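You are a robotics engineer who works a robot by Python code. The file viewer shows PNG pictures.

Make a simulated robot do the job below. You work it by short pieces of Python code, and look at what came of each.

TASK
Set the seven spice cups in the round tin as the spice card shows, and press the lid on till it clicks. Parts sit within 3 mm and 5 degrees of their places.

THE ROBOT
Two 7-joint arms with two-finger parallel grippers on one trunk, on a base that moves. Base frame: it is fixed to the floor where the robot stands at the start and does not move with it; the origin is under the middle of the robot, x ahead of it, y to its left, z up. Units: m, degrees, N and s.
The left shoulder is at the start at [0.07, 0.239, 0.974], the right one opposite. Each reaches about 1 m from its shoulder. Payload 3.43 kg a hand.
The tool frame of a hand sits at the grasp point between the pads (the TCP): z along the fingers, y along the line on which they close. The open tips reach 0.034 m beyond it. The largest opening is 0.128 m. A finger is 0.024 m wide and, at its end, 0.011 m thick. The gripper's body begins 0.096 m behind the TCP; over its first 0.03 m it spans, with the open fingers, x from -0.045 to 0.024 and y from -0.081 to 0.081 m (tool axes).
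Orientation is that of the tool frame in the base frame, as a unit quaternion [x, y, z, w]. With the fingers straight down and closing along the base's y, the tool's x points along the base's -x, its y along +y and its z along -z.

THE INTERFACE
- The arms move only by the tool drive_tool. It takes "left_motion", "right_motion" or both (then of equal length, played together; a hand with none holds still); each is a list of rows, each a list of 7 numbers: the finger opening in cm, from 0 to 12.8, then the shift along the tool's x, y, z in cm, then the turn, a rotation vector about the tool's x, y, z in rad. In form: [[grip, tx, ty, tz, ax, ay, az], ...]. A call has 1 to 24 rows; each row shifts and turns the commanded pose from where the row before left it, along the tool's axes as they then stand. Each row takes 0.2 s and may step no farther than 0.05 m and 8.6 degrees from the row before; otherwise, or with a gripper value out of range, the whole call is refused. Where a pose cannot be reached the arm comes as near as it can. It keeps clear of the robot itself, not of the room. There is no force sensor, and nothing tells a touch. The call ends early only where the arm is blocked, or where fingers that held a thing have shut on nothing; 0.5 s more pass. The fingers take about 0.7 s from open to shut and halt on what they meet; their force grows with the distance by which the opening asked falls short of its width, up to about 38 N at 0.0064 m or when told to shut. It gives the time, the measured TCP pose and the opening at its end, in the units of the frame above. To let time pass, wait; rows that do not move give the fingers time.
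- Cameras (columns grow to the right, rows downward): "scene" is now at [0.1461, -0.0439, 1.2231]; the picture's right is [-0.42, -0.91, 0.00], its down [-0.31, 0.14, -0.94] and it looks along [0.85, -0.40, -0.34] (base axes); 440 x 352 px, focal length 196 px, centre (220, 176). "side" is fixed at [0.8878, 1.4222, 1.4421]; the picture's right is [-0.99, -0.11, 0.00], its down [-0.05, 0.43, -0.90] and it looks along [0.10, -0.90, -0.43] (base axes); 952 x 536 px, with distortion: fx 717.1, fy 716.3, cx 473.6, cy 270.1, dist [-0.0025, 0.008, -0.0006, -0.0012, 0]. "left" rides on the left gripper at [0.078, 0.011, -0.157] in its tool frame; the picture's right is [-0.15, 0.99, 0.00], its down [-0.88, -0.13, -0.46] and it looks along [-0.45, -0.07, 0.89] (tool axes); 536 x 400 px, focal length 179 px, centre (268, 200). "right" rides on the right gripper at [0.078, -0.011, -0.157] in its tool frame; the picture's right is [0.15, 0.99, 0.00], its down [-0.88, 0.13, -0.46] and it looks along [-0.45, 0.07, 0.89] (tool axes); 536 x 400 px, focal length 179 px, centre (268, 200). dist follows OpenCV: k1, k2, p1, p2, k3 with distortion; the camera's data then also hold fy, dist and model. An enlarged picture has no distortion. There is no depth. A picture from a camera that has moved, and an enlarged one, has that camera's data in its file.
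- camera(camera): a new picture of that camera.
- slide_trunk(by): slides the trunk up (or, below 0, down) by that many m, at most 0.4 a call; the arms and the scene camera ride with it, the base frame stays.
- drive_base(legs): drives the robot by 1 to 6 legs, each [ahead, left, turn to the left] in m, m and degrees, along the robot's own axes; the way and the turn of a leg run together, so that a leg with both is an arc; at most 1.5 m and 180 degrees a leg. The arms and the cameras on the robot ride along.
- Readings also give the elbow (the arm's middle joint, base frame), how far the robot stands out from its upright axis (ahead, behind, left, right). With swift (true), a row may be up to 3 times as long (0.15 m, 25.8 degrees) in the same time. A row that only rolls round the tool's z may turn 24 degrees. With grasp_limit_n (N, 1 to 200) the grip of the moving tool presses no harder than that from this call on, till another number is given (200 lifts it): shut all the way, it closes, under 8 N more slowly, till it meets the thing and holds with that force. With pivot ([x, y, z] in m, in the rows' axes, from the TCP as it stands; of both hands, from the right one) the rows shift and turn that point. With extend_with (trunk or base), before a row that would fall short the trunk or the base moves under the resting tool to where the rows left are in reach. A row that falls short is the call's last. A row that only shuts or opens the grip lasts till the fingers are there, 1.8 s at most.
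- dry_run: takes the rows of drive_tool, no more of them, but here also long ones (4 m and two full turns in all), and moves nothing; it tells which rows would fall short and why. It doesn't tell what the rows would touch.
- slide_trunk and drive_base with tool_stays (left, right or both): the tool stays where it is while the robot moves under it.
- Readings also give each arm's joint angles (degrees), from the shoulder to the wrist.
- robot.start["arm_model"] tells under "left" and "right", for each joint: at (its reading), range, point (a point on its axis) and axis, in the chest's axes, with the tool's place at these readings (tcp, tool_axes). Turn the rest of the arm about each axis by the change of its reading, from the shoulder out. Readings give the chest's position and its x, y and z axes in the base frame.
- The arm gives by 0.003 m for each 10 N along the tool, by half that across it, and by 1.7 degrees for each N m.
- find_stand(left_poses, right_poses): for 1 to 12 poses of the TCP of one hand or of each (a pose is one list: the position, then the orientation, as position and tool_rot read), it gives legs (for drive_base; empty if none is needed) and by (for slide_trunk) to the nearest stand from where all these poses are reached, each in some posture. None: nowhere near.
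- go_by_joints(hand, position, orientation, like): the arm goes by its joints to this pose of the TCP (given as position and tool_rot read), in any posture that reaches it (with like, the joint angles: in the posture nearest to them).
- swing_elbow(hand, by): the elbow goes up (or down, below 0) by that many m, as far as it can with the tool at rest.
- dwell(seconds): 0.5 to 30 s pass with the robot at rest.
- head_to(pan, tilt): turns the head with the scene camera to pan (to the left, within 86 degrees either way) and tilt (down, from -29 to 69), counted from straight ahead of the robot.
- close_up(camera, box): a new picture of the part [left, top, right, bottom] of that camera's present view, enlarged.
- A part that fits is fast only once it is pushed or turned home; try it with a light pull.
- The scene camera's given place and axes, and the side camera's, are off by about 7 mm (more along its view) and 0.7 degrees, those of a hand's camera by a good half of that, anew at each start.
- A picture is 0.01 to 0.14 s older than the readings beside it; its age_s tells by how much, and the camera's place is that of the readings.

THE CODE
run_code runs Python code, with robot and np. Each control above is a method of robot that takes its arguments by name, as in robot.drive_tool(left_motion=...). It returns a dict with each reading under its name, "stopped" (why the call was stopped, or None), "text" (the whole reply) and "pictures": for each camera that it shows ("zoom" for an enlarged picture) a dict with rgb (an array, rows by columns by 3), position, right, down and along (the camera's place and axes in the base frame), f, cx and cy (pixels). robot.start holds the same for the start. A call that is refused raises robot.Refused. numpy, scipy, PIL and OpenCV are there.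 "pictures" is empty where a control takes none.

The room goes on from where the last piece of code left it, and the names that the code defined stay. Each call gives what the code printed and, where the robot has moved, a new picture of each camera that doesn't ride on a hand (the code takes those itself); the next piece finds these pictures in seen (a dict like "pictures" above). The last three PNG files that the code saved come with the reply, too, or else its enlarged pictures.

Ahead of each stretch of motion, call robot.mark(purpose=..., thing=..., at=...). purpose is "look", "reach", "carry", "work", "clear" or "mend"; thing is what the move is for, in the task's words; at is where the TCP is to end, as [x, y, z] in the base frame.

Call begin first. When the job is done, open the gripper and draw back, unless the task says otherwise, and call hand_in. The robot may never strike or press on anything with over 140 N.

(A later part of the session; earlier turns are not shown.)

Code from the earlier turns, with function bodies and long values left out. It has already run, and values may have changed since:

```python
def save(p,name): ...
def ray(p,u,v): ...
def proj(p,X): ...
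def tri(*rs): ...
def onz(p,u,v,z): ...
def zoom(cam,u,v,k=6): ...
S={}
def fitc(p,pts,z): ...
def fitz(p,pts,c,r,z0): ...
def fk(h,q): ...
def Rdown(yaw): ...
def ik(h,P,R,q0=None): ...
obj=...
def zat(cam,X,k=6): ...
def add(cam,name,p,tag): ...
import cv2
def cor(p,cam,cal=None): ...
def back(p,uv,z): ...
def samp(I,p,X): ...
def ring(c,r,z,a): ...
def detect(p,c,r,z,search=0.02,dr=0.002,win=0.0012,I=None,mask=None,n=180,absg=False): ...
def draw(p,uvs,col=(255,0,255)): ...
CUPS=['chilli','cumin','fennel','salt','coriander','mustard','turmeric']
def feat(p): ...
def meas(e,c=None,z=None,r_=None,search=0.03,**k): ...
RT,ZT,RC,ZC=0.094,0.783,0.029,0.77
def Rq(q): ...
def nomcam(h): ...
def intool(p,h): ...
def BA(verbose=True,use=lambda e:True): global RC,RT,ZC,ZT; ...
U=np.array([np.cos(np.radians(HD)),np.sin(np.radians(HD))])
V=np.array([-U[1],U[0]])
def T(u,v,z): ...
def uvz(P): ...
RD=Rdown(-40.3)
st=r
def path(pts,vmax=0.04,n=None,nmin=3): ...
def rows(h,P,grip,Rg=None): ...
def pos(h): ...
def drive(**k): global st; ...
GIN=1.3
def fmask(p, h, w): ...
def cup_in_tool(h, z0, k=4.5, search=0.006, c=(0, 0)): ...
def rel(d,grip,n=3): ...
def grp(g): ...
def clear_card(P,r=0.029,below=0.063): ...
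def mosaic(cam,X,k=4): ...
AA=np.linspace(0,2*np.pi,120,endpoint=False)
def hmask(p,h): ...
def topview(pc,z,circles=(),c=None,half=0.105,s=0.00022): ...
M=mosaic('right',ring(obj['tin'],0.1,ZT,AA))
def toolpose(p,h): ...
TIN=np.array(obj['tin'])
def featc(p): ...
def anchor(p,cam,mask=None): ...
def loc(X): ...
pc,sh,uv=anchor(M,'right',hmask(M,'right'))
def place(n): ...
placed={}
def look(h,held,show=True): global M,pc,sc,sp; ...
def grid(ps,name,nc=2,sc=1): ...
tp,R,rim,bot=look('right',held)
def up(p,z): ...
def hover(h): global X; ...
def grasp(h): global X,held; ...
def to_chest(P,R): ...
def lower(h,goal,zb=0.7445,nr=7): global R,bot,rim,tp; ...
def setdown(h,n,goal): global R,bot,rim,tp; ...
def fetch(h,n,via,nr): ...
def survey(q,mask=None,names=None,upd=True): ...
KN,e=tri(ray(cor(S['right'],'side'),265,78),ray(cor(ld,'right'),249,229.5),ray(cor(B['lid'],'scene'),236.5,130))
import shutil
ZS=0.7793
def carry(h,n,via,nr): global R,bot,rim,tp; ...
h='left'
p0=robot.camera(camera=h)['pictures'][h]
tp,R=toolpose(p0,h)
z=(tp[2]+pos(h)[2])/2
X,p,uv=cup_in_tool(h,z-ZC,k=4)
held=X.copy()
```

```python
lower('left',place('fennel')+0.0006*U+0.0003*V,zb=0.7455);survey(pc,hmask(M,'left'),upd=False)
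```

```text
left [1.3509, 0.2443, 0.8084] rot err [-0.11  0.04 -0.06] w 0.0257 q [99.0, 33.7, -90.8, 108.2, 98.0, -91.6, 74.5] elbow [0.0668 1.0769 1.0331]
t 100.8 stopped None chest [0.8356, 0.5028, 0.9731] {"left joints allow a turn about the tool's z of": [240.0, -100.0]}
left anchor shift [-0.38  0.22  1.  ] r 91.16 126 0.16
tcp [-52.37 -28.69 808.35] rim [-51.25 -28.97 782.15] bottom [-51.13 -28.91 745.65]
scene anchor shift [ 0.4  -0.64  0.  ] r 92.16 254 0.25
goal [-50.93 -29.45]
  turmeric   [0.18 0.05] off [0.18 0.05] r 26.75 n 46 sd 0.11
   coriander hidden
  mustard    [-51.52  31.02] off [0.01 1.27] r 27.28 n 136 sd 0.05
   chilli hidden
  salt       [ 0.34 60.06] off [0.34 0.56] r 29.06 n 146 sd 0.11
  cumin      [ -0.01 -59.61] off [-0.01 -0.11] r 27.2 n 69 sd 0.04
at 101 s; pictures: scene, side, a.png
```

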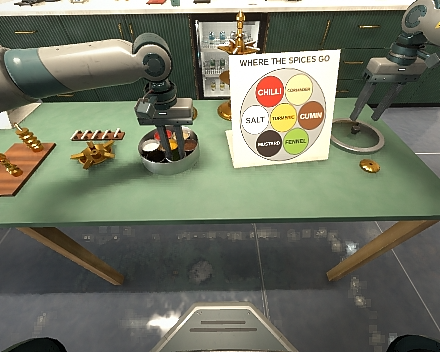

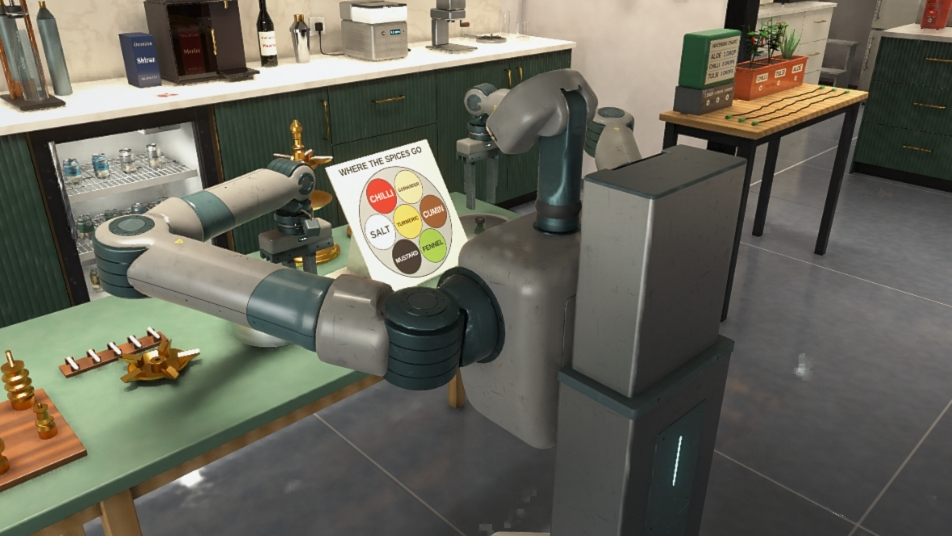

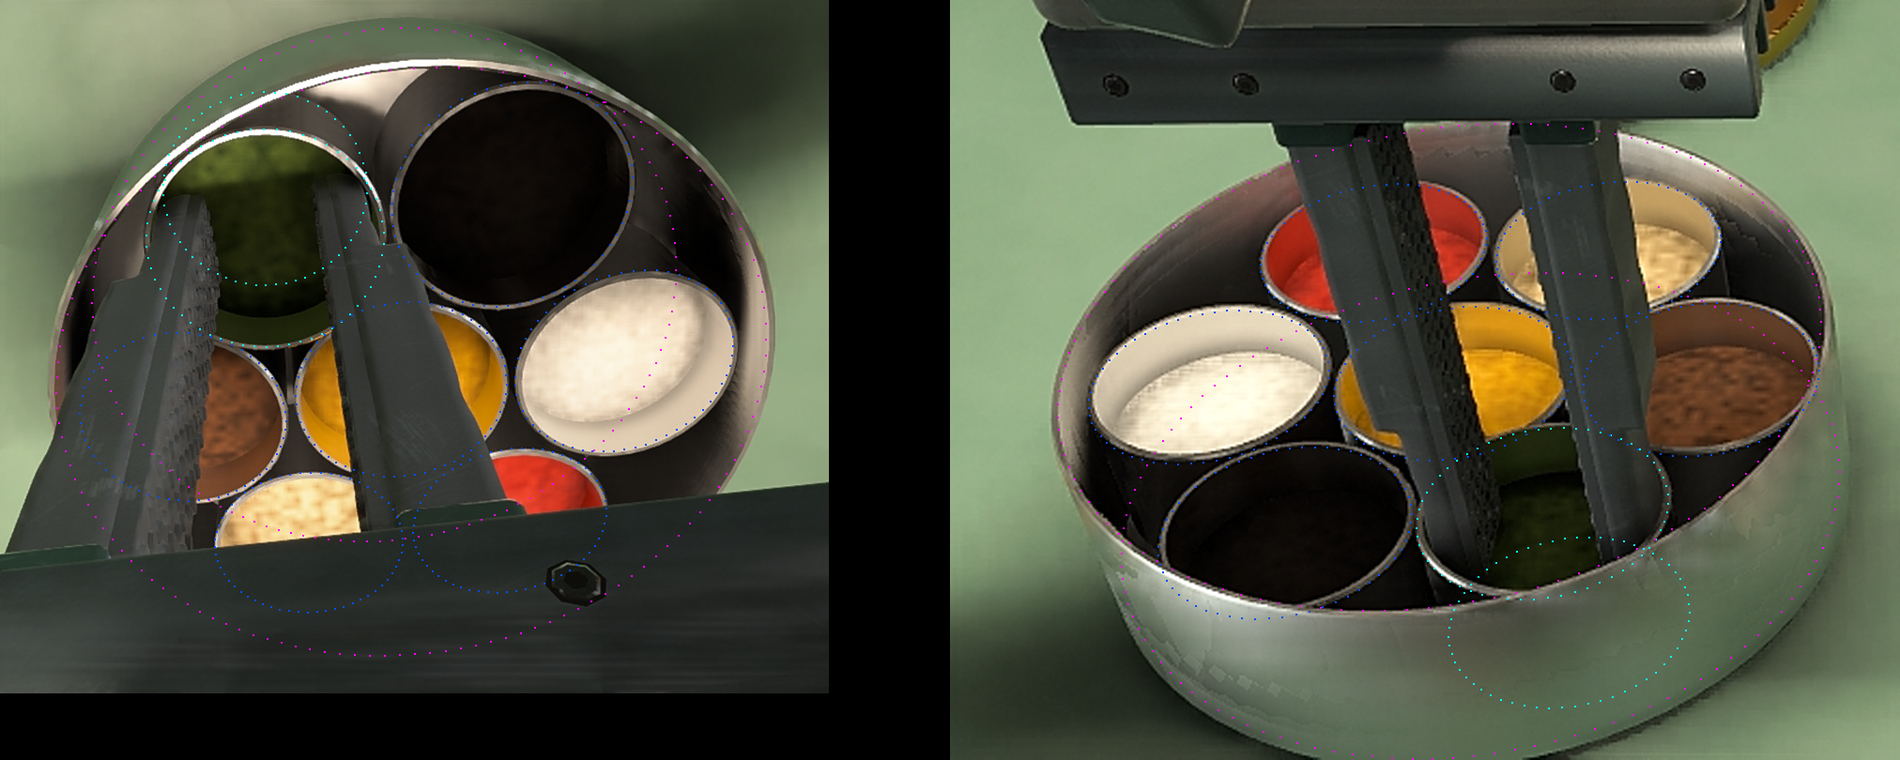

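```python
setdown('left','fennel',place('fennel')-0.0003*U+0.0003*V)
LM=mosaic('right',ring(KN,0.105,0.75,AA));LMc=cor(LM,'right')
grid([LM],'b.png',nc=1,sc=1.5)
ls=zat('scene',up(KN,0.755),6);lsd=zat('side',up(KN,0.76),6)
grid([cv2.resize(ls['rgb'],None,fx=2,fy=2,interpolation=cv2.INTER_CUBIC),lsd],'c.png',nc=2)
print(toolpose(LM,'right')[0],pos('right'))
```

```text
left [1.3516, 0.2432, 0.8043] rot err [ 0.11 -0.04 -0.06] w 0.0138 q [98.6, 33.7, -90.8, 108.3, 97.7, -91.3, 74.5] elbow [0.0634 1.0794 1.0292]
t 102.4 stopped None chest [0.8355, 0.5029, 0.9731] {"left joints allow a turn about the tool's z of": [240.0, -100.0]}
left anchor shift [ 1.   -0.25 -0.36] r 91.9 122 0.14
tcp [-52.78 -29.3  804.35] rim [-51.72 -29.69 778.16] bottom [-51.68 -29.78 741.66]
scene anchor shift [ 0.3  -0.66  0.  ] r 92.19 249 0.25
  turmeric   [0.   0.64] off [0.   0.64] r 26.93 n 42 sd 0.04
   coriander hidden
  mustard    [-51.53  30.98] off [0.   1.23] r 27.3 n 155 sd 0.05
   chilli hidden
  salt       [ 0.26 60.02] off [0.26 0.52] r 29.03 n 177 sd 0.11
  cumin      [  0.08 -59.66] off [ 0.08 -0.16] r 27.23 n 47 sd 0.03
  fennel     [-51.59 -30.33] off [-0.06 -0.58] r 27.31 n 55 sd 0.04
scene
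  turmeric   [-0.11 -0.54] off [-0.11 -0.54] r 27.31 n 58 sd 0.2
  coriander  [ 50.69 -32.02] off [-0.84 -2.27] r 27.03 n 62 sd 0.17
  mustard    [-51.21  30.36] off [0.32 0.61] r 27.27 n 146 sd 0.11
  chilli     [52.49 28.7 ] off [ 0.96 -1.05] r 27.23 n 111 sd 0.11
  salt       [-0.02 59.15] off [-0.02 -0.35] r 28.85 n 128 sd 0.18
  cumin      [  0.24 -60.07] off [ 0.24 -0.57] r 27.27 n 132 sd 0.13
  fennel     [-51.29 -30.72] off [ 0.24 -0.97] r 27.26 n 95 sd 0.11
[ 1.064  -0.3047  0.8454] [ 1.0644 -0.3043  0.8441]
at 102 s; pictures: scene, side, a.png, b.png, c.png
```

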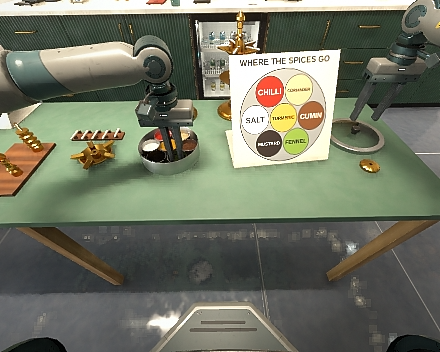

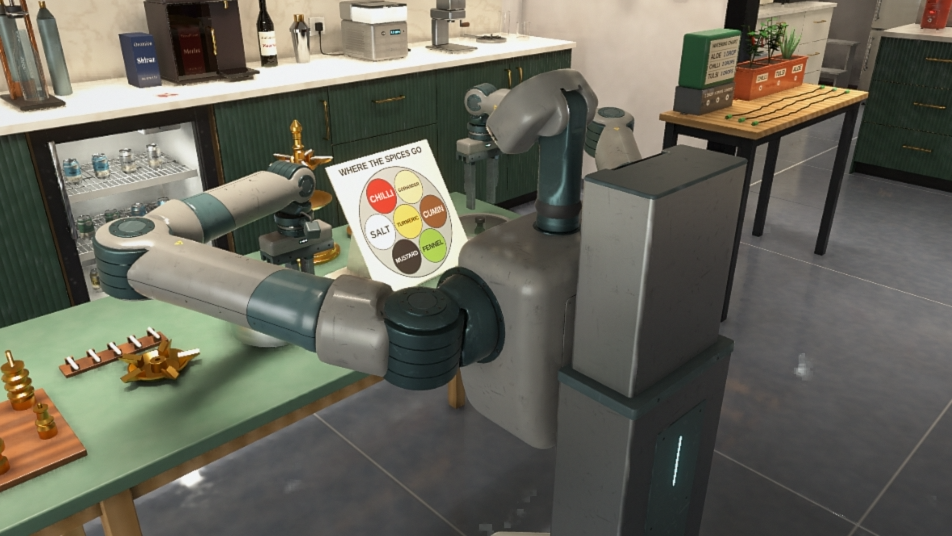

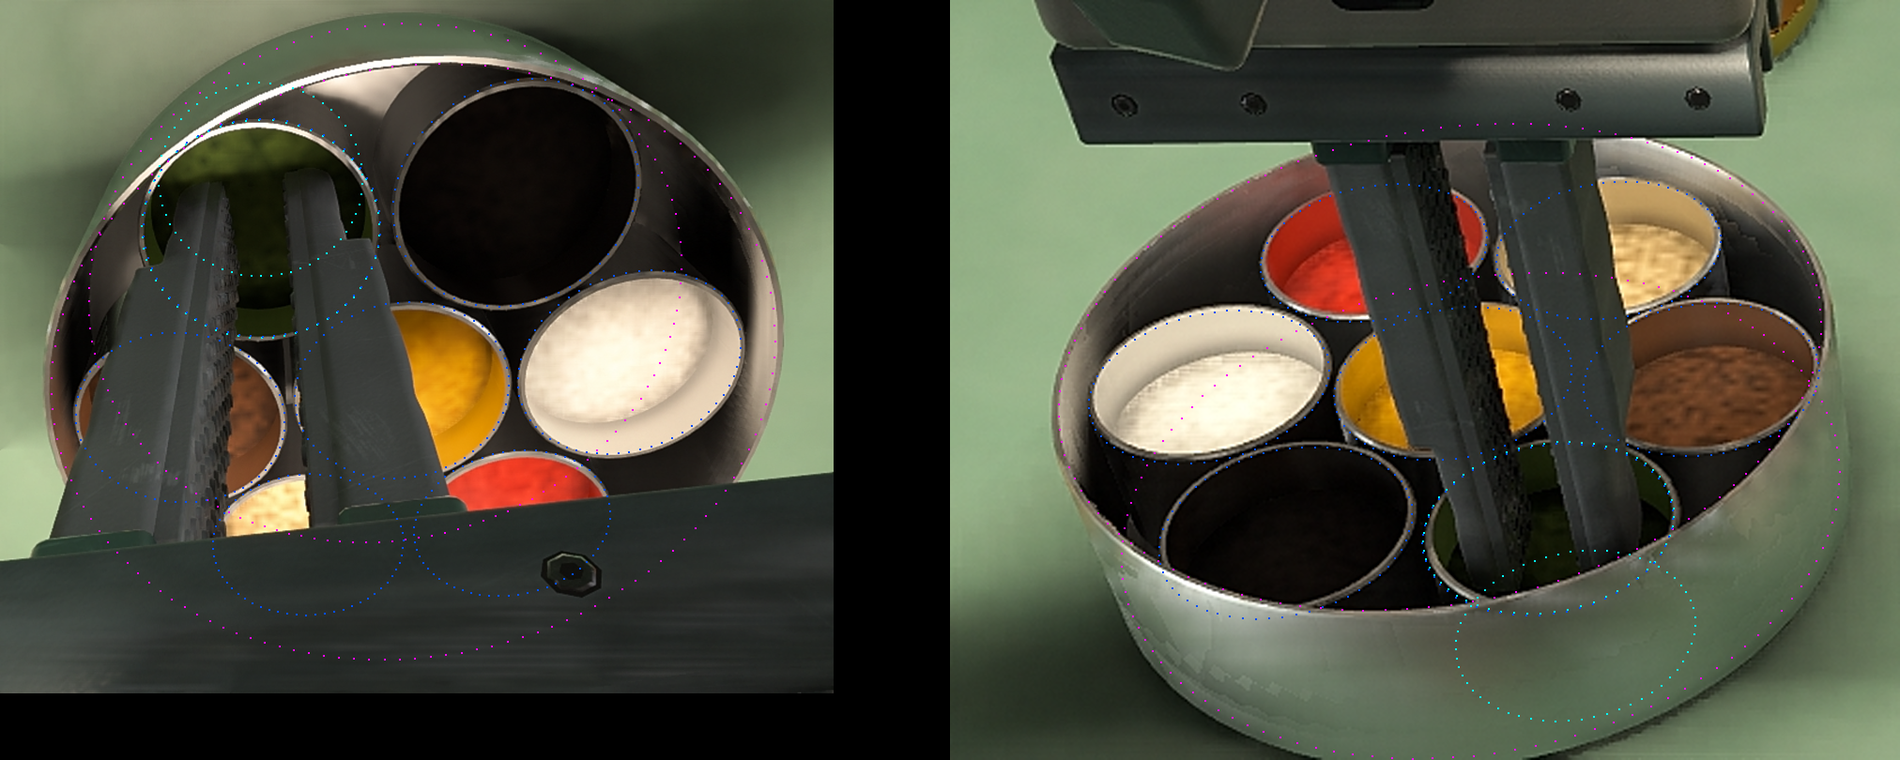

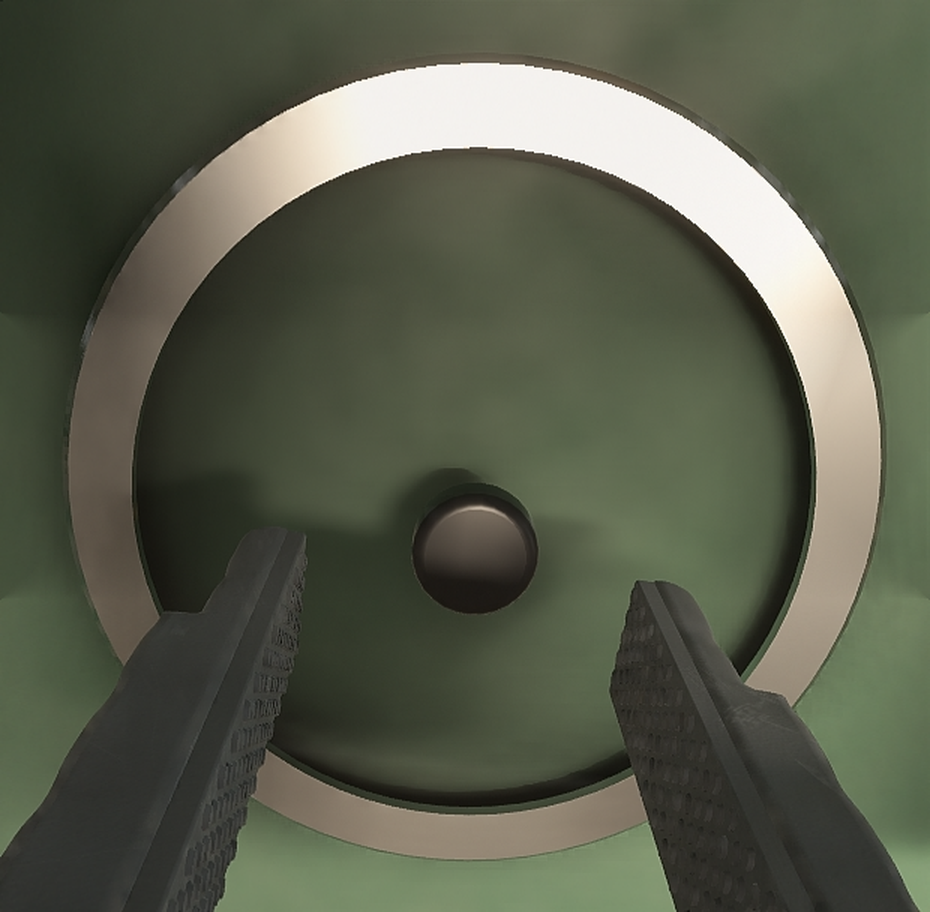

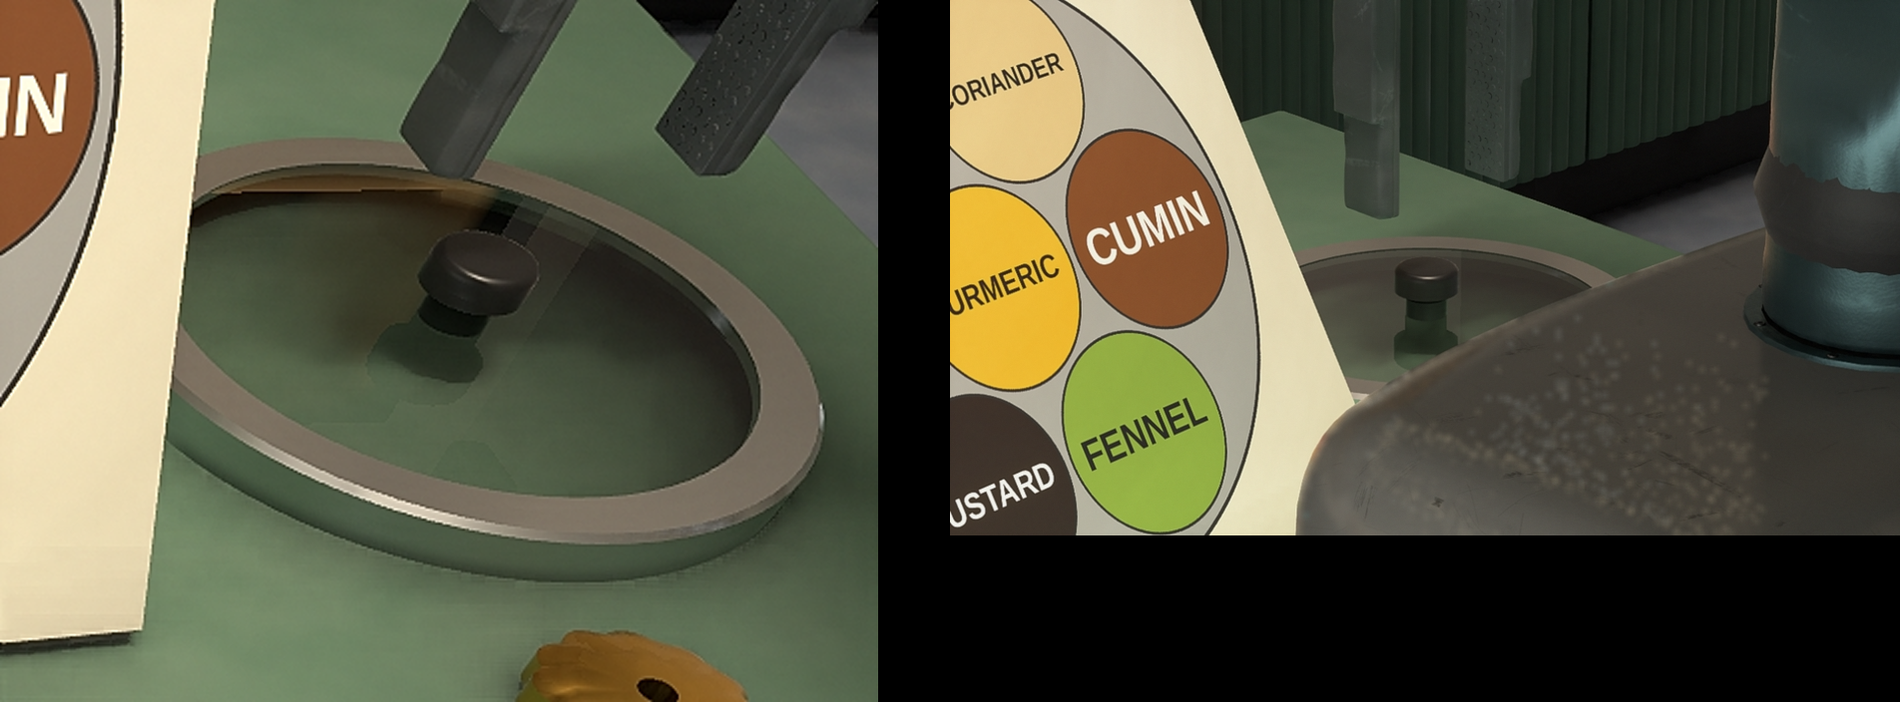

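```python
rs=[];ims=[]
for p,c,mk in[(LM,'right',hmask(LM,'right')),(ls,'scene',None),(S['right'],'side',None)]:
    q=cor(p,c)
    xi,uvi,s=detect(q,KN[:2],0.080,0.753,search=0.006,dr=0.004,I=-feat(p),mask=mk,n=360)
    xo,uvo,s2=detect(q,xi[:2],0.095,0.753,search=0.002,dr=0.003,mask=mk,n=360)
    print(c,xi,len(uvi),round(s*1000,2),xo,len(uvo));rs.append(ray(q,*proj(q,up(xi,0.753))[0]));ims.append(draw(draw(p,uvi),uvo))
LC,e=tri(*rs);print(LC,e,tri(rs[0],rs[1]),tri(rs[0],rs[2]))
q=cor(S['right'],'side')
print('skirt bottom',fitz(q,[(280,242)],LC[:2],0.0965,0.73))
for nm,v,rr in[('cap bottom',110,0.0135),('stem bottom',128,0.009),('top far',65,0.012)]: print(nm,fitz(q,[(265,v)],LC[:2],rr,{'cap bottom':0.762,'stem bottom':0.754,'top far':0.771}[nm]))
grid(ims,'a.png',nc=3)
```

```text
right [ 1.0674 -0.3029  0.0803] 280 0.06 [ 1.0675 -0.3029  0.095 ] 279
scene [ 1.0676 -0.3031  0.0798] 304 0.18 [ 1.0672 -0.3001  0.0963] 199
side [ 1.0668 -0.3039  0.0798] 249 0.19 [ 1.068  -0.2999  0.0982] 178
[ 1.0672 -0.3028  0.7534] [0.0002, 0.0004, 0.0005] (array([ 1.0675, -0.3029,  0.7531]), [0.0001, 0.0001]) (array([ 1.067 , -0.3028,  0.7535]), [0.0003, 0.0003])
skirt bottom 0.7378875624550018
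cap bottom 0.7640599925292242
stem bottom 0.7539282649845245
top far 0.7749941785451124
at 102 s; pictures: a.png
```

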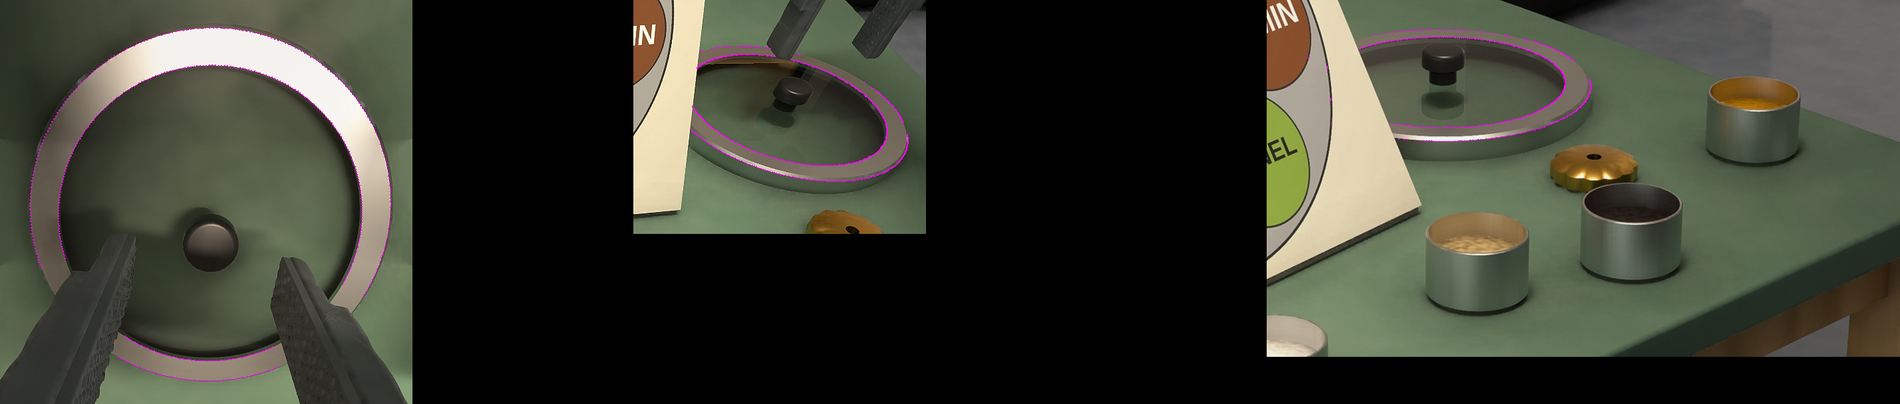

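```python
placed['fennel']=TIN-0.0516*U-0.0303*V
LC=np.array([1.0674,-0.3029,0.7533]);RI=0.0802
p0=pos('left');park=T(0.23,1.05,0.89)
PL=path([p0,up(p0,0.817),up(p0,0.875),park],n=13);mL=rows('left',PL,GIN,RD)
tp,R=toolpose(LM,'right');d=R.T@(up(LC,0.7905)-tp);print(d)
mR=grp(6.0)*7+rel(d,6.0,n=6)
assert 'every row' in robot.dry_run(left_motion=mL,right_motion=mR)['text']
robot.mark(purpose='reach',thing='lid',at=[1.0674,-0.3029,0.7905])
drive(left_motion=mL,right_motion=mR)
def lid_in_tool(z0,c=(0,0),search=0.006):
    global LM
    p0=robot.camera(camera='right')['pictures']['right'];tp,R=toolpose(p0,'right')
    LM=mosaic('right',ring(tp,0.105,tp[2]-z0,AA));q=cor(intool(LM,'right'),'right');mk=hmask(LM,'right')
    x,uv,s=detect(q,c,0.095,z0,search=search,dr=0.002,mask=mk,n=360)
    X=np.r_[x[:2],z0];Y=q['position']+(X-q['position'])*0.0949/x[2];print('lid in tool (outer)',np.round(Y*1000,2),len(uv),round(s*1000,2),'tcp',tp)
    return Y,uv
Y,uv=lid_in_tool(0.037)
M=mosaic('left',ring(TIN,0.1,ZT,AA));pc,sh,_=anchor(M,'left',hmask(M,'left'));survey(pc,hmask(M,'left'),upd=False)
sp=zat('scene',[*TIN,0.78],6);sc,_,_=anchor(sp,'scene');survey(sc,upd=False)
grid([draw(LM,uv),topview(sc,ZS,[(place(n),0.0286,ZS,(0,255,255)) for n in CUPS],s=0.00026)],'a.png');grid([M],'b.png',nc=1,sc=1.3)
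```

```text
[-0.0014  0.0035  0.0549]
left [1.5674, 0.4379, 0.8884] rot err [ 0.11 -0.04 -0.06] w 0.0138 q [105.7, 57.7, -89.4, 91.9, 98.9, -103.3, 35.1] elbow [-0.062   1.2104  1.0439]
right [1.0691, -0.3037, 0.7908] rot err [-0.04 -0.11 -0.06] w 0.06 q [100.8, 49.1, -100.9, 68.5, -82.6, 89.7, -161.4] elbow [-0.0147  0.0845  1.0257]
t 106.2 stopped None chest [0.8362, 0.5041, 0.9733] {"left joints allow a turn about the tool's z of": [200.0, -140.0], "right joints allow a turn about the tool's z of": [340.0, -10.0]}
lid in tool (outer) [ 1.53 -0.66 37.2 ] 243 0.11 tcp [ 1.0679 -0.3049  0.7892]
left anchor shift [ 0.35  0.6  -0.04] r 91.71 287 0.18
  turmeric   [-0.07  0.01] off [-0.07  0.01] r 26.89 n 179 sd 0.11
  coriander  [ 50.46 -30.34] off [-1.07 -0.59] r 27.38 n 75 sd 0.17
  mustard    [-51.72  30.31] off [-0.19  0.56] r 27.25 n 153 sd 0.06
  chilli     [51.98 28.61] off [ 0.45 -1.14] r 27.16 n 180 sd 0.07
  salt       [ 0.56 59.57] off [0.56 0.07] r 28.58 n 131 sd 0.08
  cumin      [ -0.32 -60.01] off [-0.32 -0.51] r 27.24 n 180 sd 0.07
  fennel     [-51.91 -30.8 ] off [-0.38 -1.05] r 27.27 n 174 sd 0.12
scene anchor shift [ 0.34 -0.57  0.  ] r 92.14 280 0.24
  turmeric   [-0.64 -0.17] off [-0.64 -0.17] r 27.41 n 143 sd 0.16
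  coriander  [ 50.57 -31.17] off [-0.96 -1.42] r 27.37 n 110 sd 0.16
  mustard    [-51.24  30.4 ] off [0.29 0.65] r 27.3 n 149 sd 0.12
  chilli     [52.42 28.7 ] off [ 0.89 -1.05] r 27.23 n 160 sd 0.13
  salt       [ 0.05 59.3 ] off [ 0.05 -0.2 ] r 28.94 n 127 sd 0.16
  cumin      [  0.3  -60.01] off [ 0.3  -0.51] r 27.3 n 175 sd 0.11
  fennel     [-51.33 -30.72] off [ 0.2  -0.97] r 27.32 n 130 sd 0.1
at 106 s; pictures: scene, side, a.png, b.png
```

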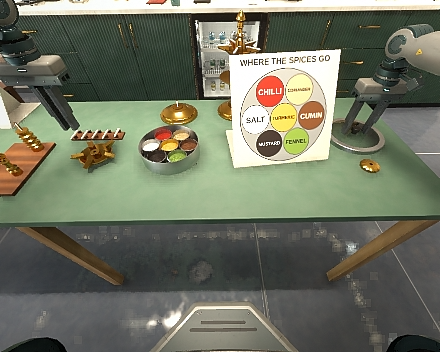

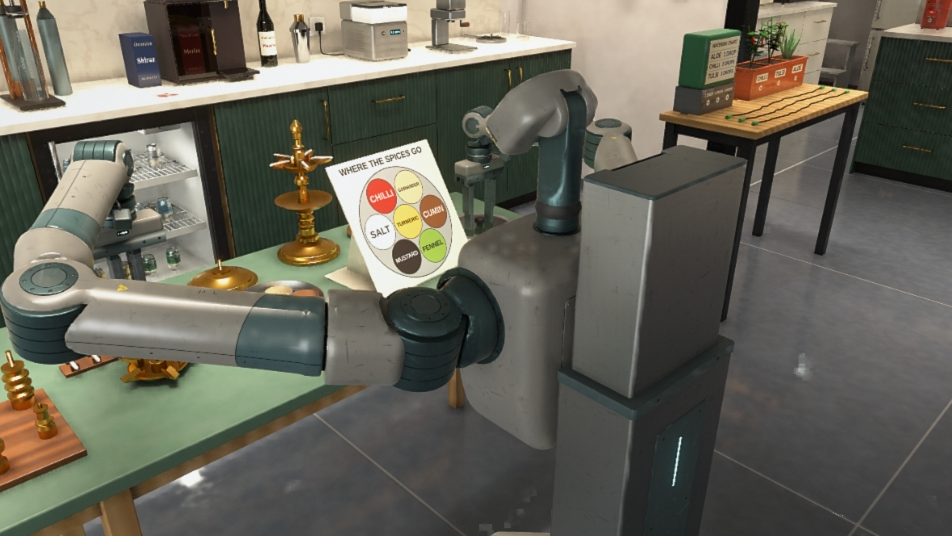

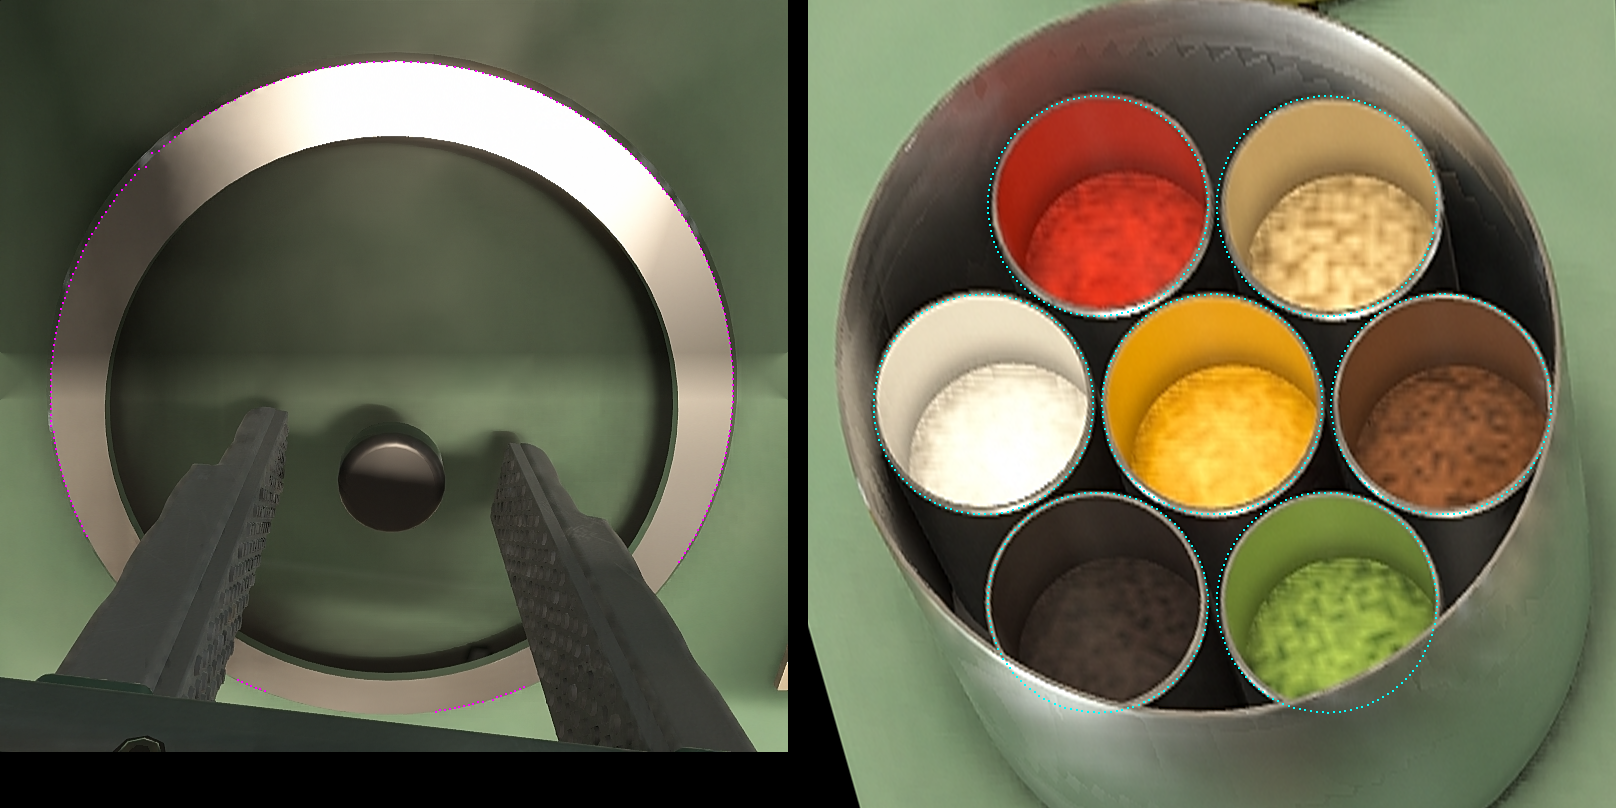

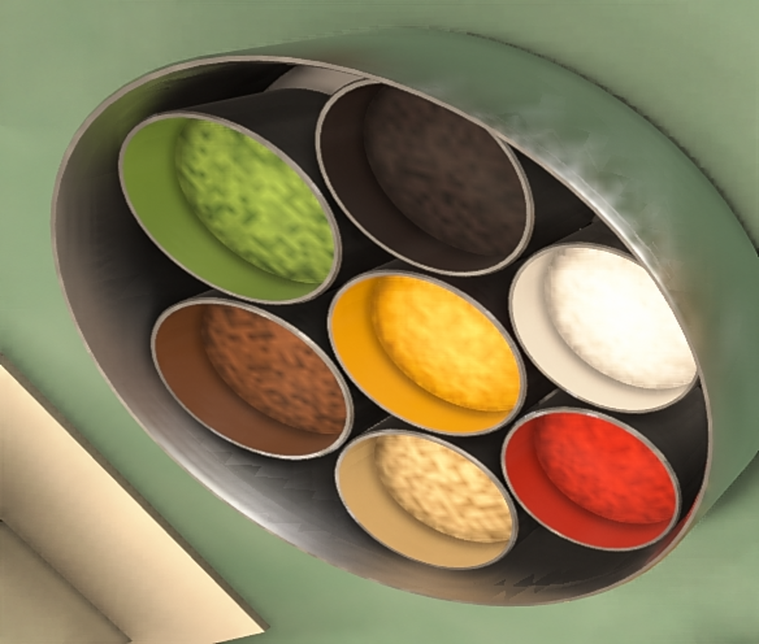

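```python
drive(right_motion=[[4.0,float(Y[0]*100),float(Y[1]*100),0,0,0,0]]+grp(4.0)+grp(0),grasp_limit_n=200)
Y,uv=lid_in_tool(0.037);LM0=LM
assert 0.022<st['right_gripper_width']<0.031
robot.mark(purpose='carry',thing='lid',at=[*map(float,TIN),0.83])
p0=pos('right');P=path([p0,up(p0,0.83),T(0.285,0.153,0.865)],n=7);print(clear_card(P,0.0965,0.055))
drive(right_motion=rows('right',P,0,RD))
Y,uv=lid_in_tool(0.037)
grid([LM0,draw(LM,uv)],'a.png');grid([zat('scene',pos('right')-[0,0,0.04],4),zat('side',pos('right')-[0,0,0.04],6)],'b.png')
```

```text
right [1.0671, -0.3031, 0.7914] rot err [ 0.04  0.11 -0.06] w 0.0268 q [100.8, 49.3, -100.9, 68.6, -82.6, 89.8, -161.4] elbow [-0.0149  0.0878  1.0268]
t 107.0 stopped None chest [0.8362, 0.504, 0.9733] {"right joints allow a turn about the tool's z of": [340.0, -10.0]}
lid in tool (outer) [ 0.55  0.25 36.95] 250 0.07 tcp [ 1.0661 -0.3032  0.7902]
(np.float64(0.047), np.float64(0.05))
right [1.0374, -0.2886, 0.8619] rot err [ 0.04  0.11 -0.06] w 0.0268 q [108.1, 52.9, -100.6, 73.9, -80.8, 96.5, -159.5] elbow [-0.0413  0.0689  1.0565]
t 108.9 stopped None chest [0.8345, 0.5036, 0.9738] {"right joints allow a turn about the tool's z of": [330.0, -10.0]}
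lid in tool (outer) [ 0.54  0.25 36.92] 228 0.11 tcp [ 1.0372 -0.2891  0.8628]
at 109 s; pictures: scene, side, a.png, b.png
```

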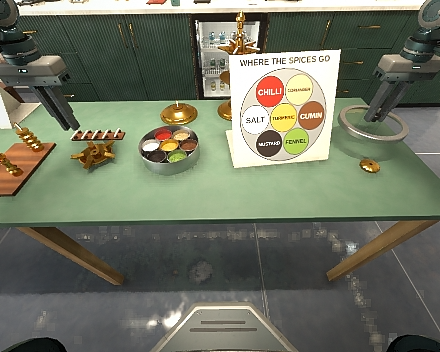

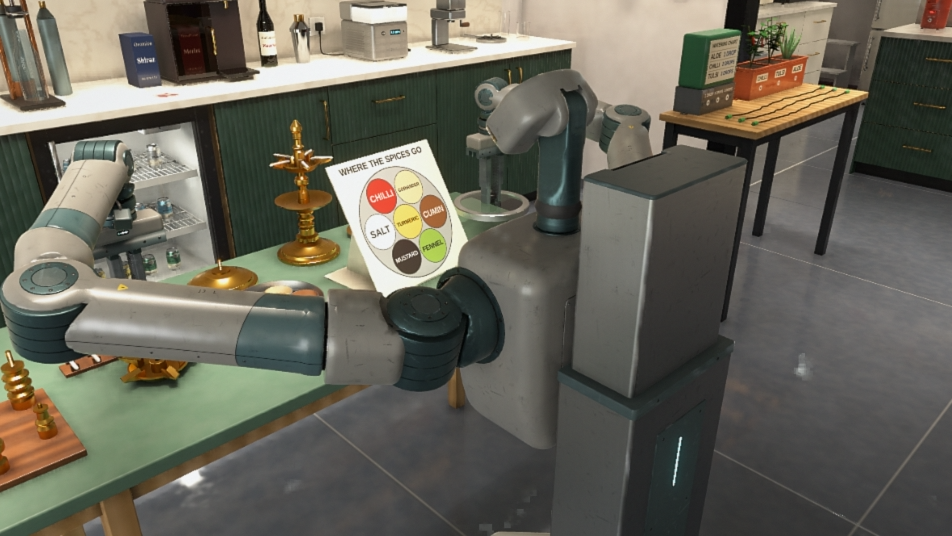

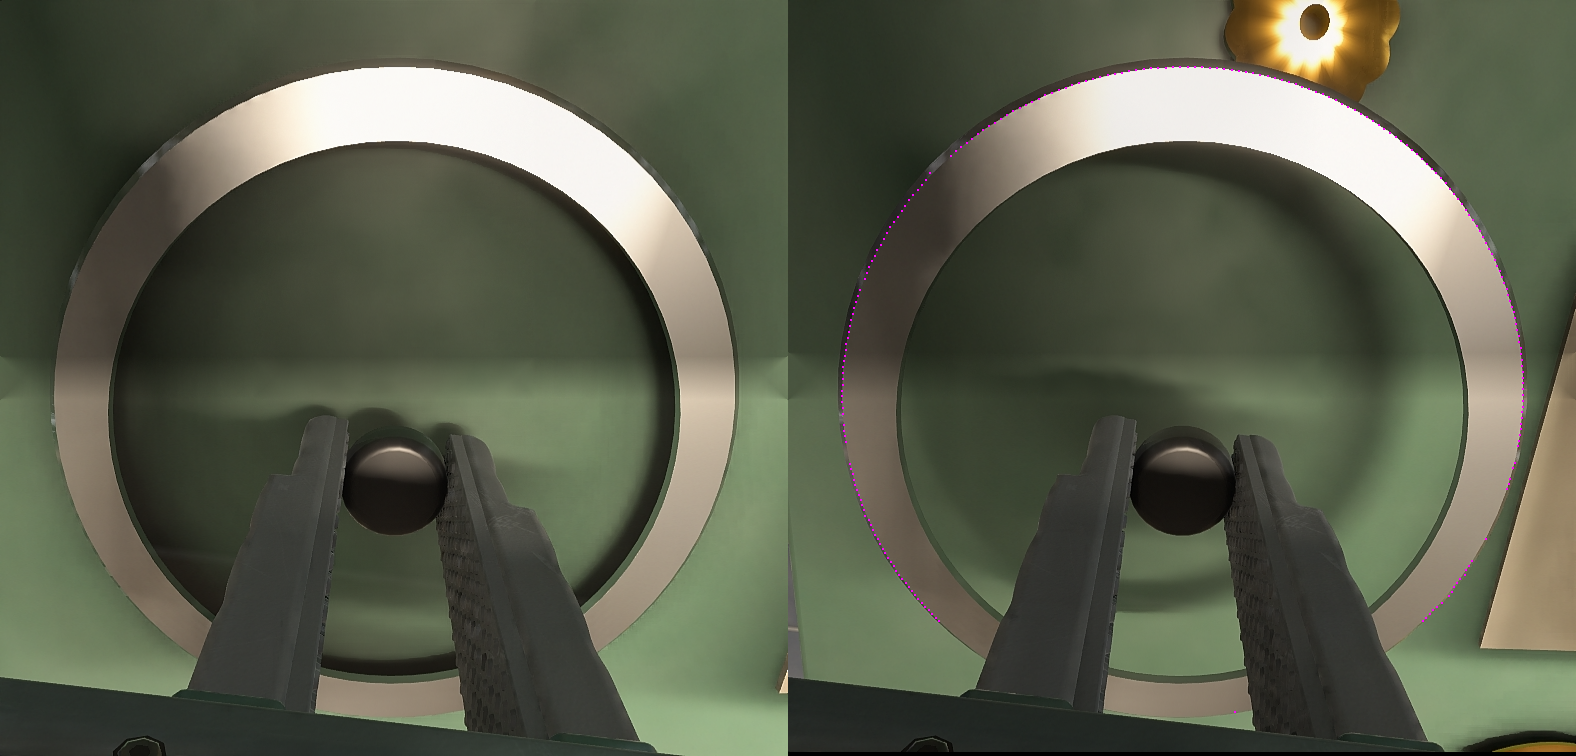

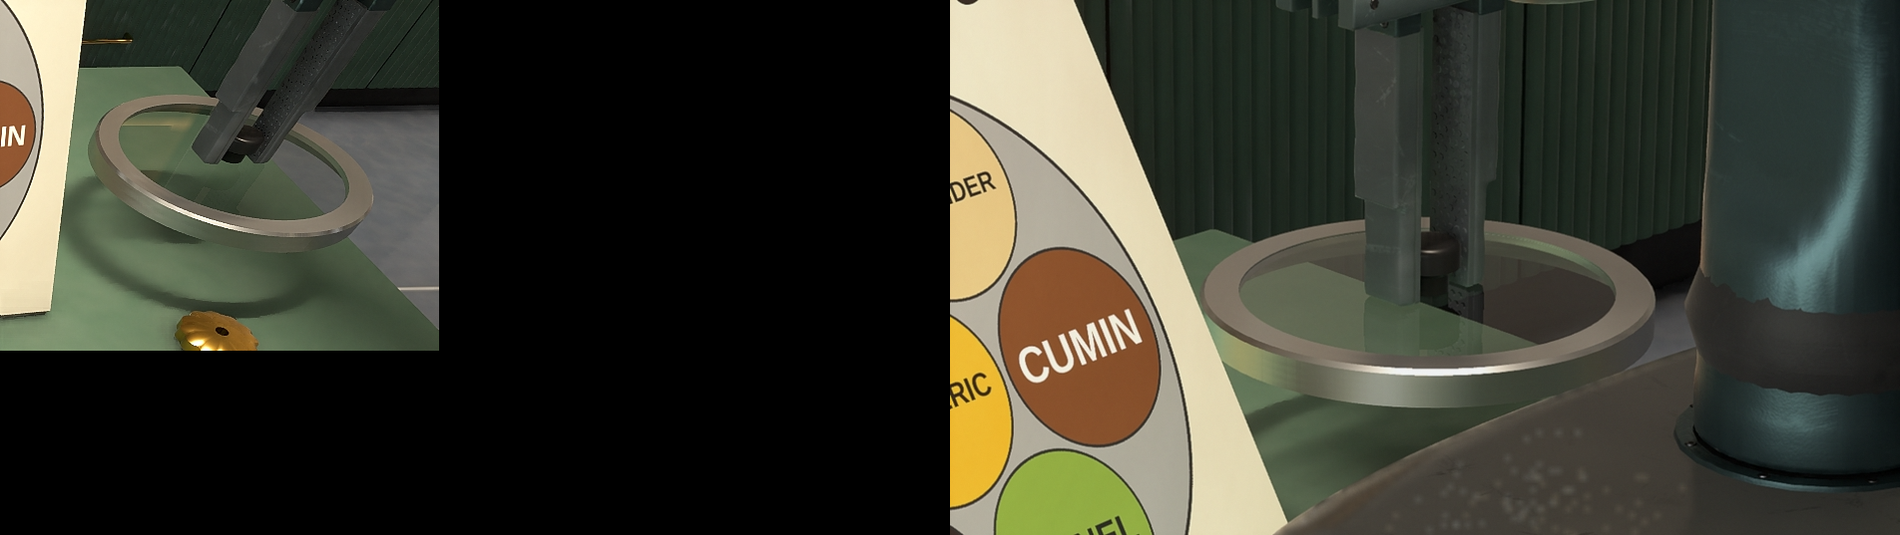

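```python
HL=np.array([0.00055,0.00025,0.0369]);Mleft0=M;pcleft0=pc;sc0=sc
for n,v in dict(turmeric=(0.1,0.35),coriander=(51.3,-30.8),mustard=(-51.6,30.8),chilli=(52.2,29.0),salt=(0.4,59.85),cumin=(0.05,-59.75),fennel=(-51.65,-30.5)).items(): placed[n]=TIN+(v[0]*U+v[1]*V)/1000
p0=pos('right');tg=np.r_[TIN,0.853]+np.r_[0.0005*U,0]
P=path([p0,T(0.075,0.15,0.885),T(0.07,0.50,0.885),T(0.075,0.76,0.885),up(tg,0.885),tg],n=24);print('card',clear_card(P,0.0965,0.055),'step',np.linalg.norm(np.diff(P,axis=0),axis=1).max())
m=rows('right',P,0,RD);d=robot.dry_run(right_motion=m)
assert 'every row' in d['text'] and min(clear_card(P,0.0965,0.055))>0.03 and np.linalg.norm(np.diff(P,axis=0),axis=1).max()<0.0499,d['text']
drive(right_motion=m)
def lidlook():
    global Y,tp,R,q,Ml,sp
    Y,uv=lid_in_tool(0.037);tp,R=toolpose(LM,'right');q=cor(LM,'right')
    o=survey(q,hmask(LM,'right'),upd=False,names=['mustard','fennel','salt','cumin','turmeric'])
    Ml=mosaic('left',np.vstack([ring(TIN,0.102,0.82,AA),ring(TIN,0.1,0.737,AA)]));sp=zat('scene',[*TIN,0.778],5.5)
    grid([draw(LM,uv),Ml],'a.png');grid([sp],'b.png',nc=1,sc=2.5)
    print('lid top by hand pose',loc(tp+R@Y));return o
o=lidlook()
```

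```text
card (np.float64(0.043), np.float64(0.066)) step 0.04801540576133289
right [1.4109, 0.2333, 0.8546] rot err [ 0.15  0.07 -0.06] w 0.0268 q [107.3, -8.4, -98.5, 63.7, -70.0, 87.9, -109.6] elbow [0.0904 0.4828 1.097 ]
t 114.8 stopped None chest [0.837, 0.5068, 0.9746] {"right joints allow a turn about the tool's z of": [280.0, -60.0]}
lid in tool (outer) [ 0.46  0.26 36.91] 219 0.08 tcp [1.4096 0.2328 0.8552]
  mustard    [-52.    30.23] off [-0.47  0.48] r 27.29 n 149 sd 0.07
  fennel     [-52.08 -30.86] off [-0.55 -1.11] r 27.3 n 134 sd 0.07
  salt       [ 0.29 59.61] off [0.29 0.11] r 28.51 n 123 sd 0.08
  cumin      [ -0.37 -60.25] off [-0.37 -0.75] r 27.34 n 145 sd 0.05
  turmeric   [-0.14 -0.13] off [-0.14 -0.13] r 27.36 n 88 sd 0.07
lid top by hand pose [ -0.39   0.27 818.28]
at 115 s; pictures: scene, side, a.png, b.png
```

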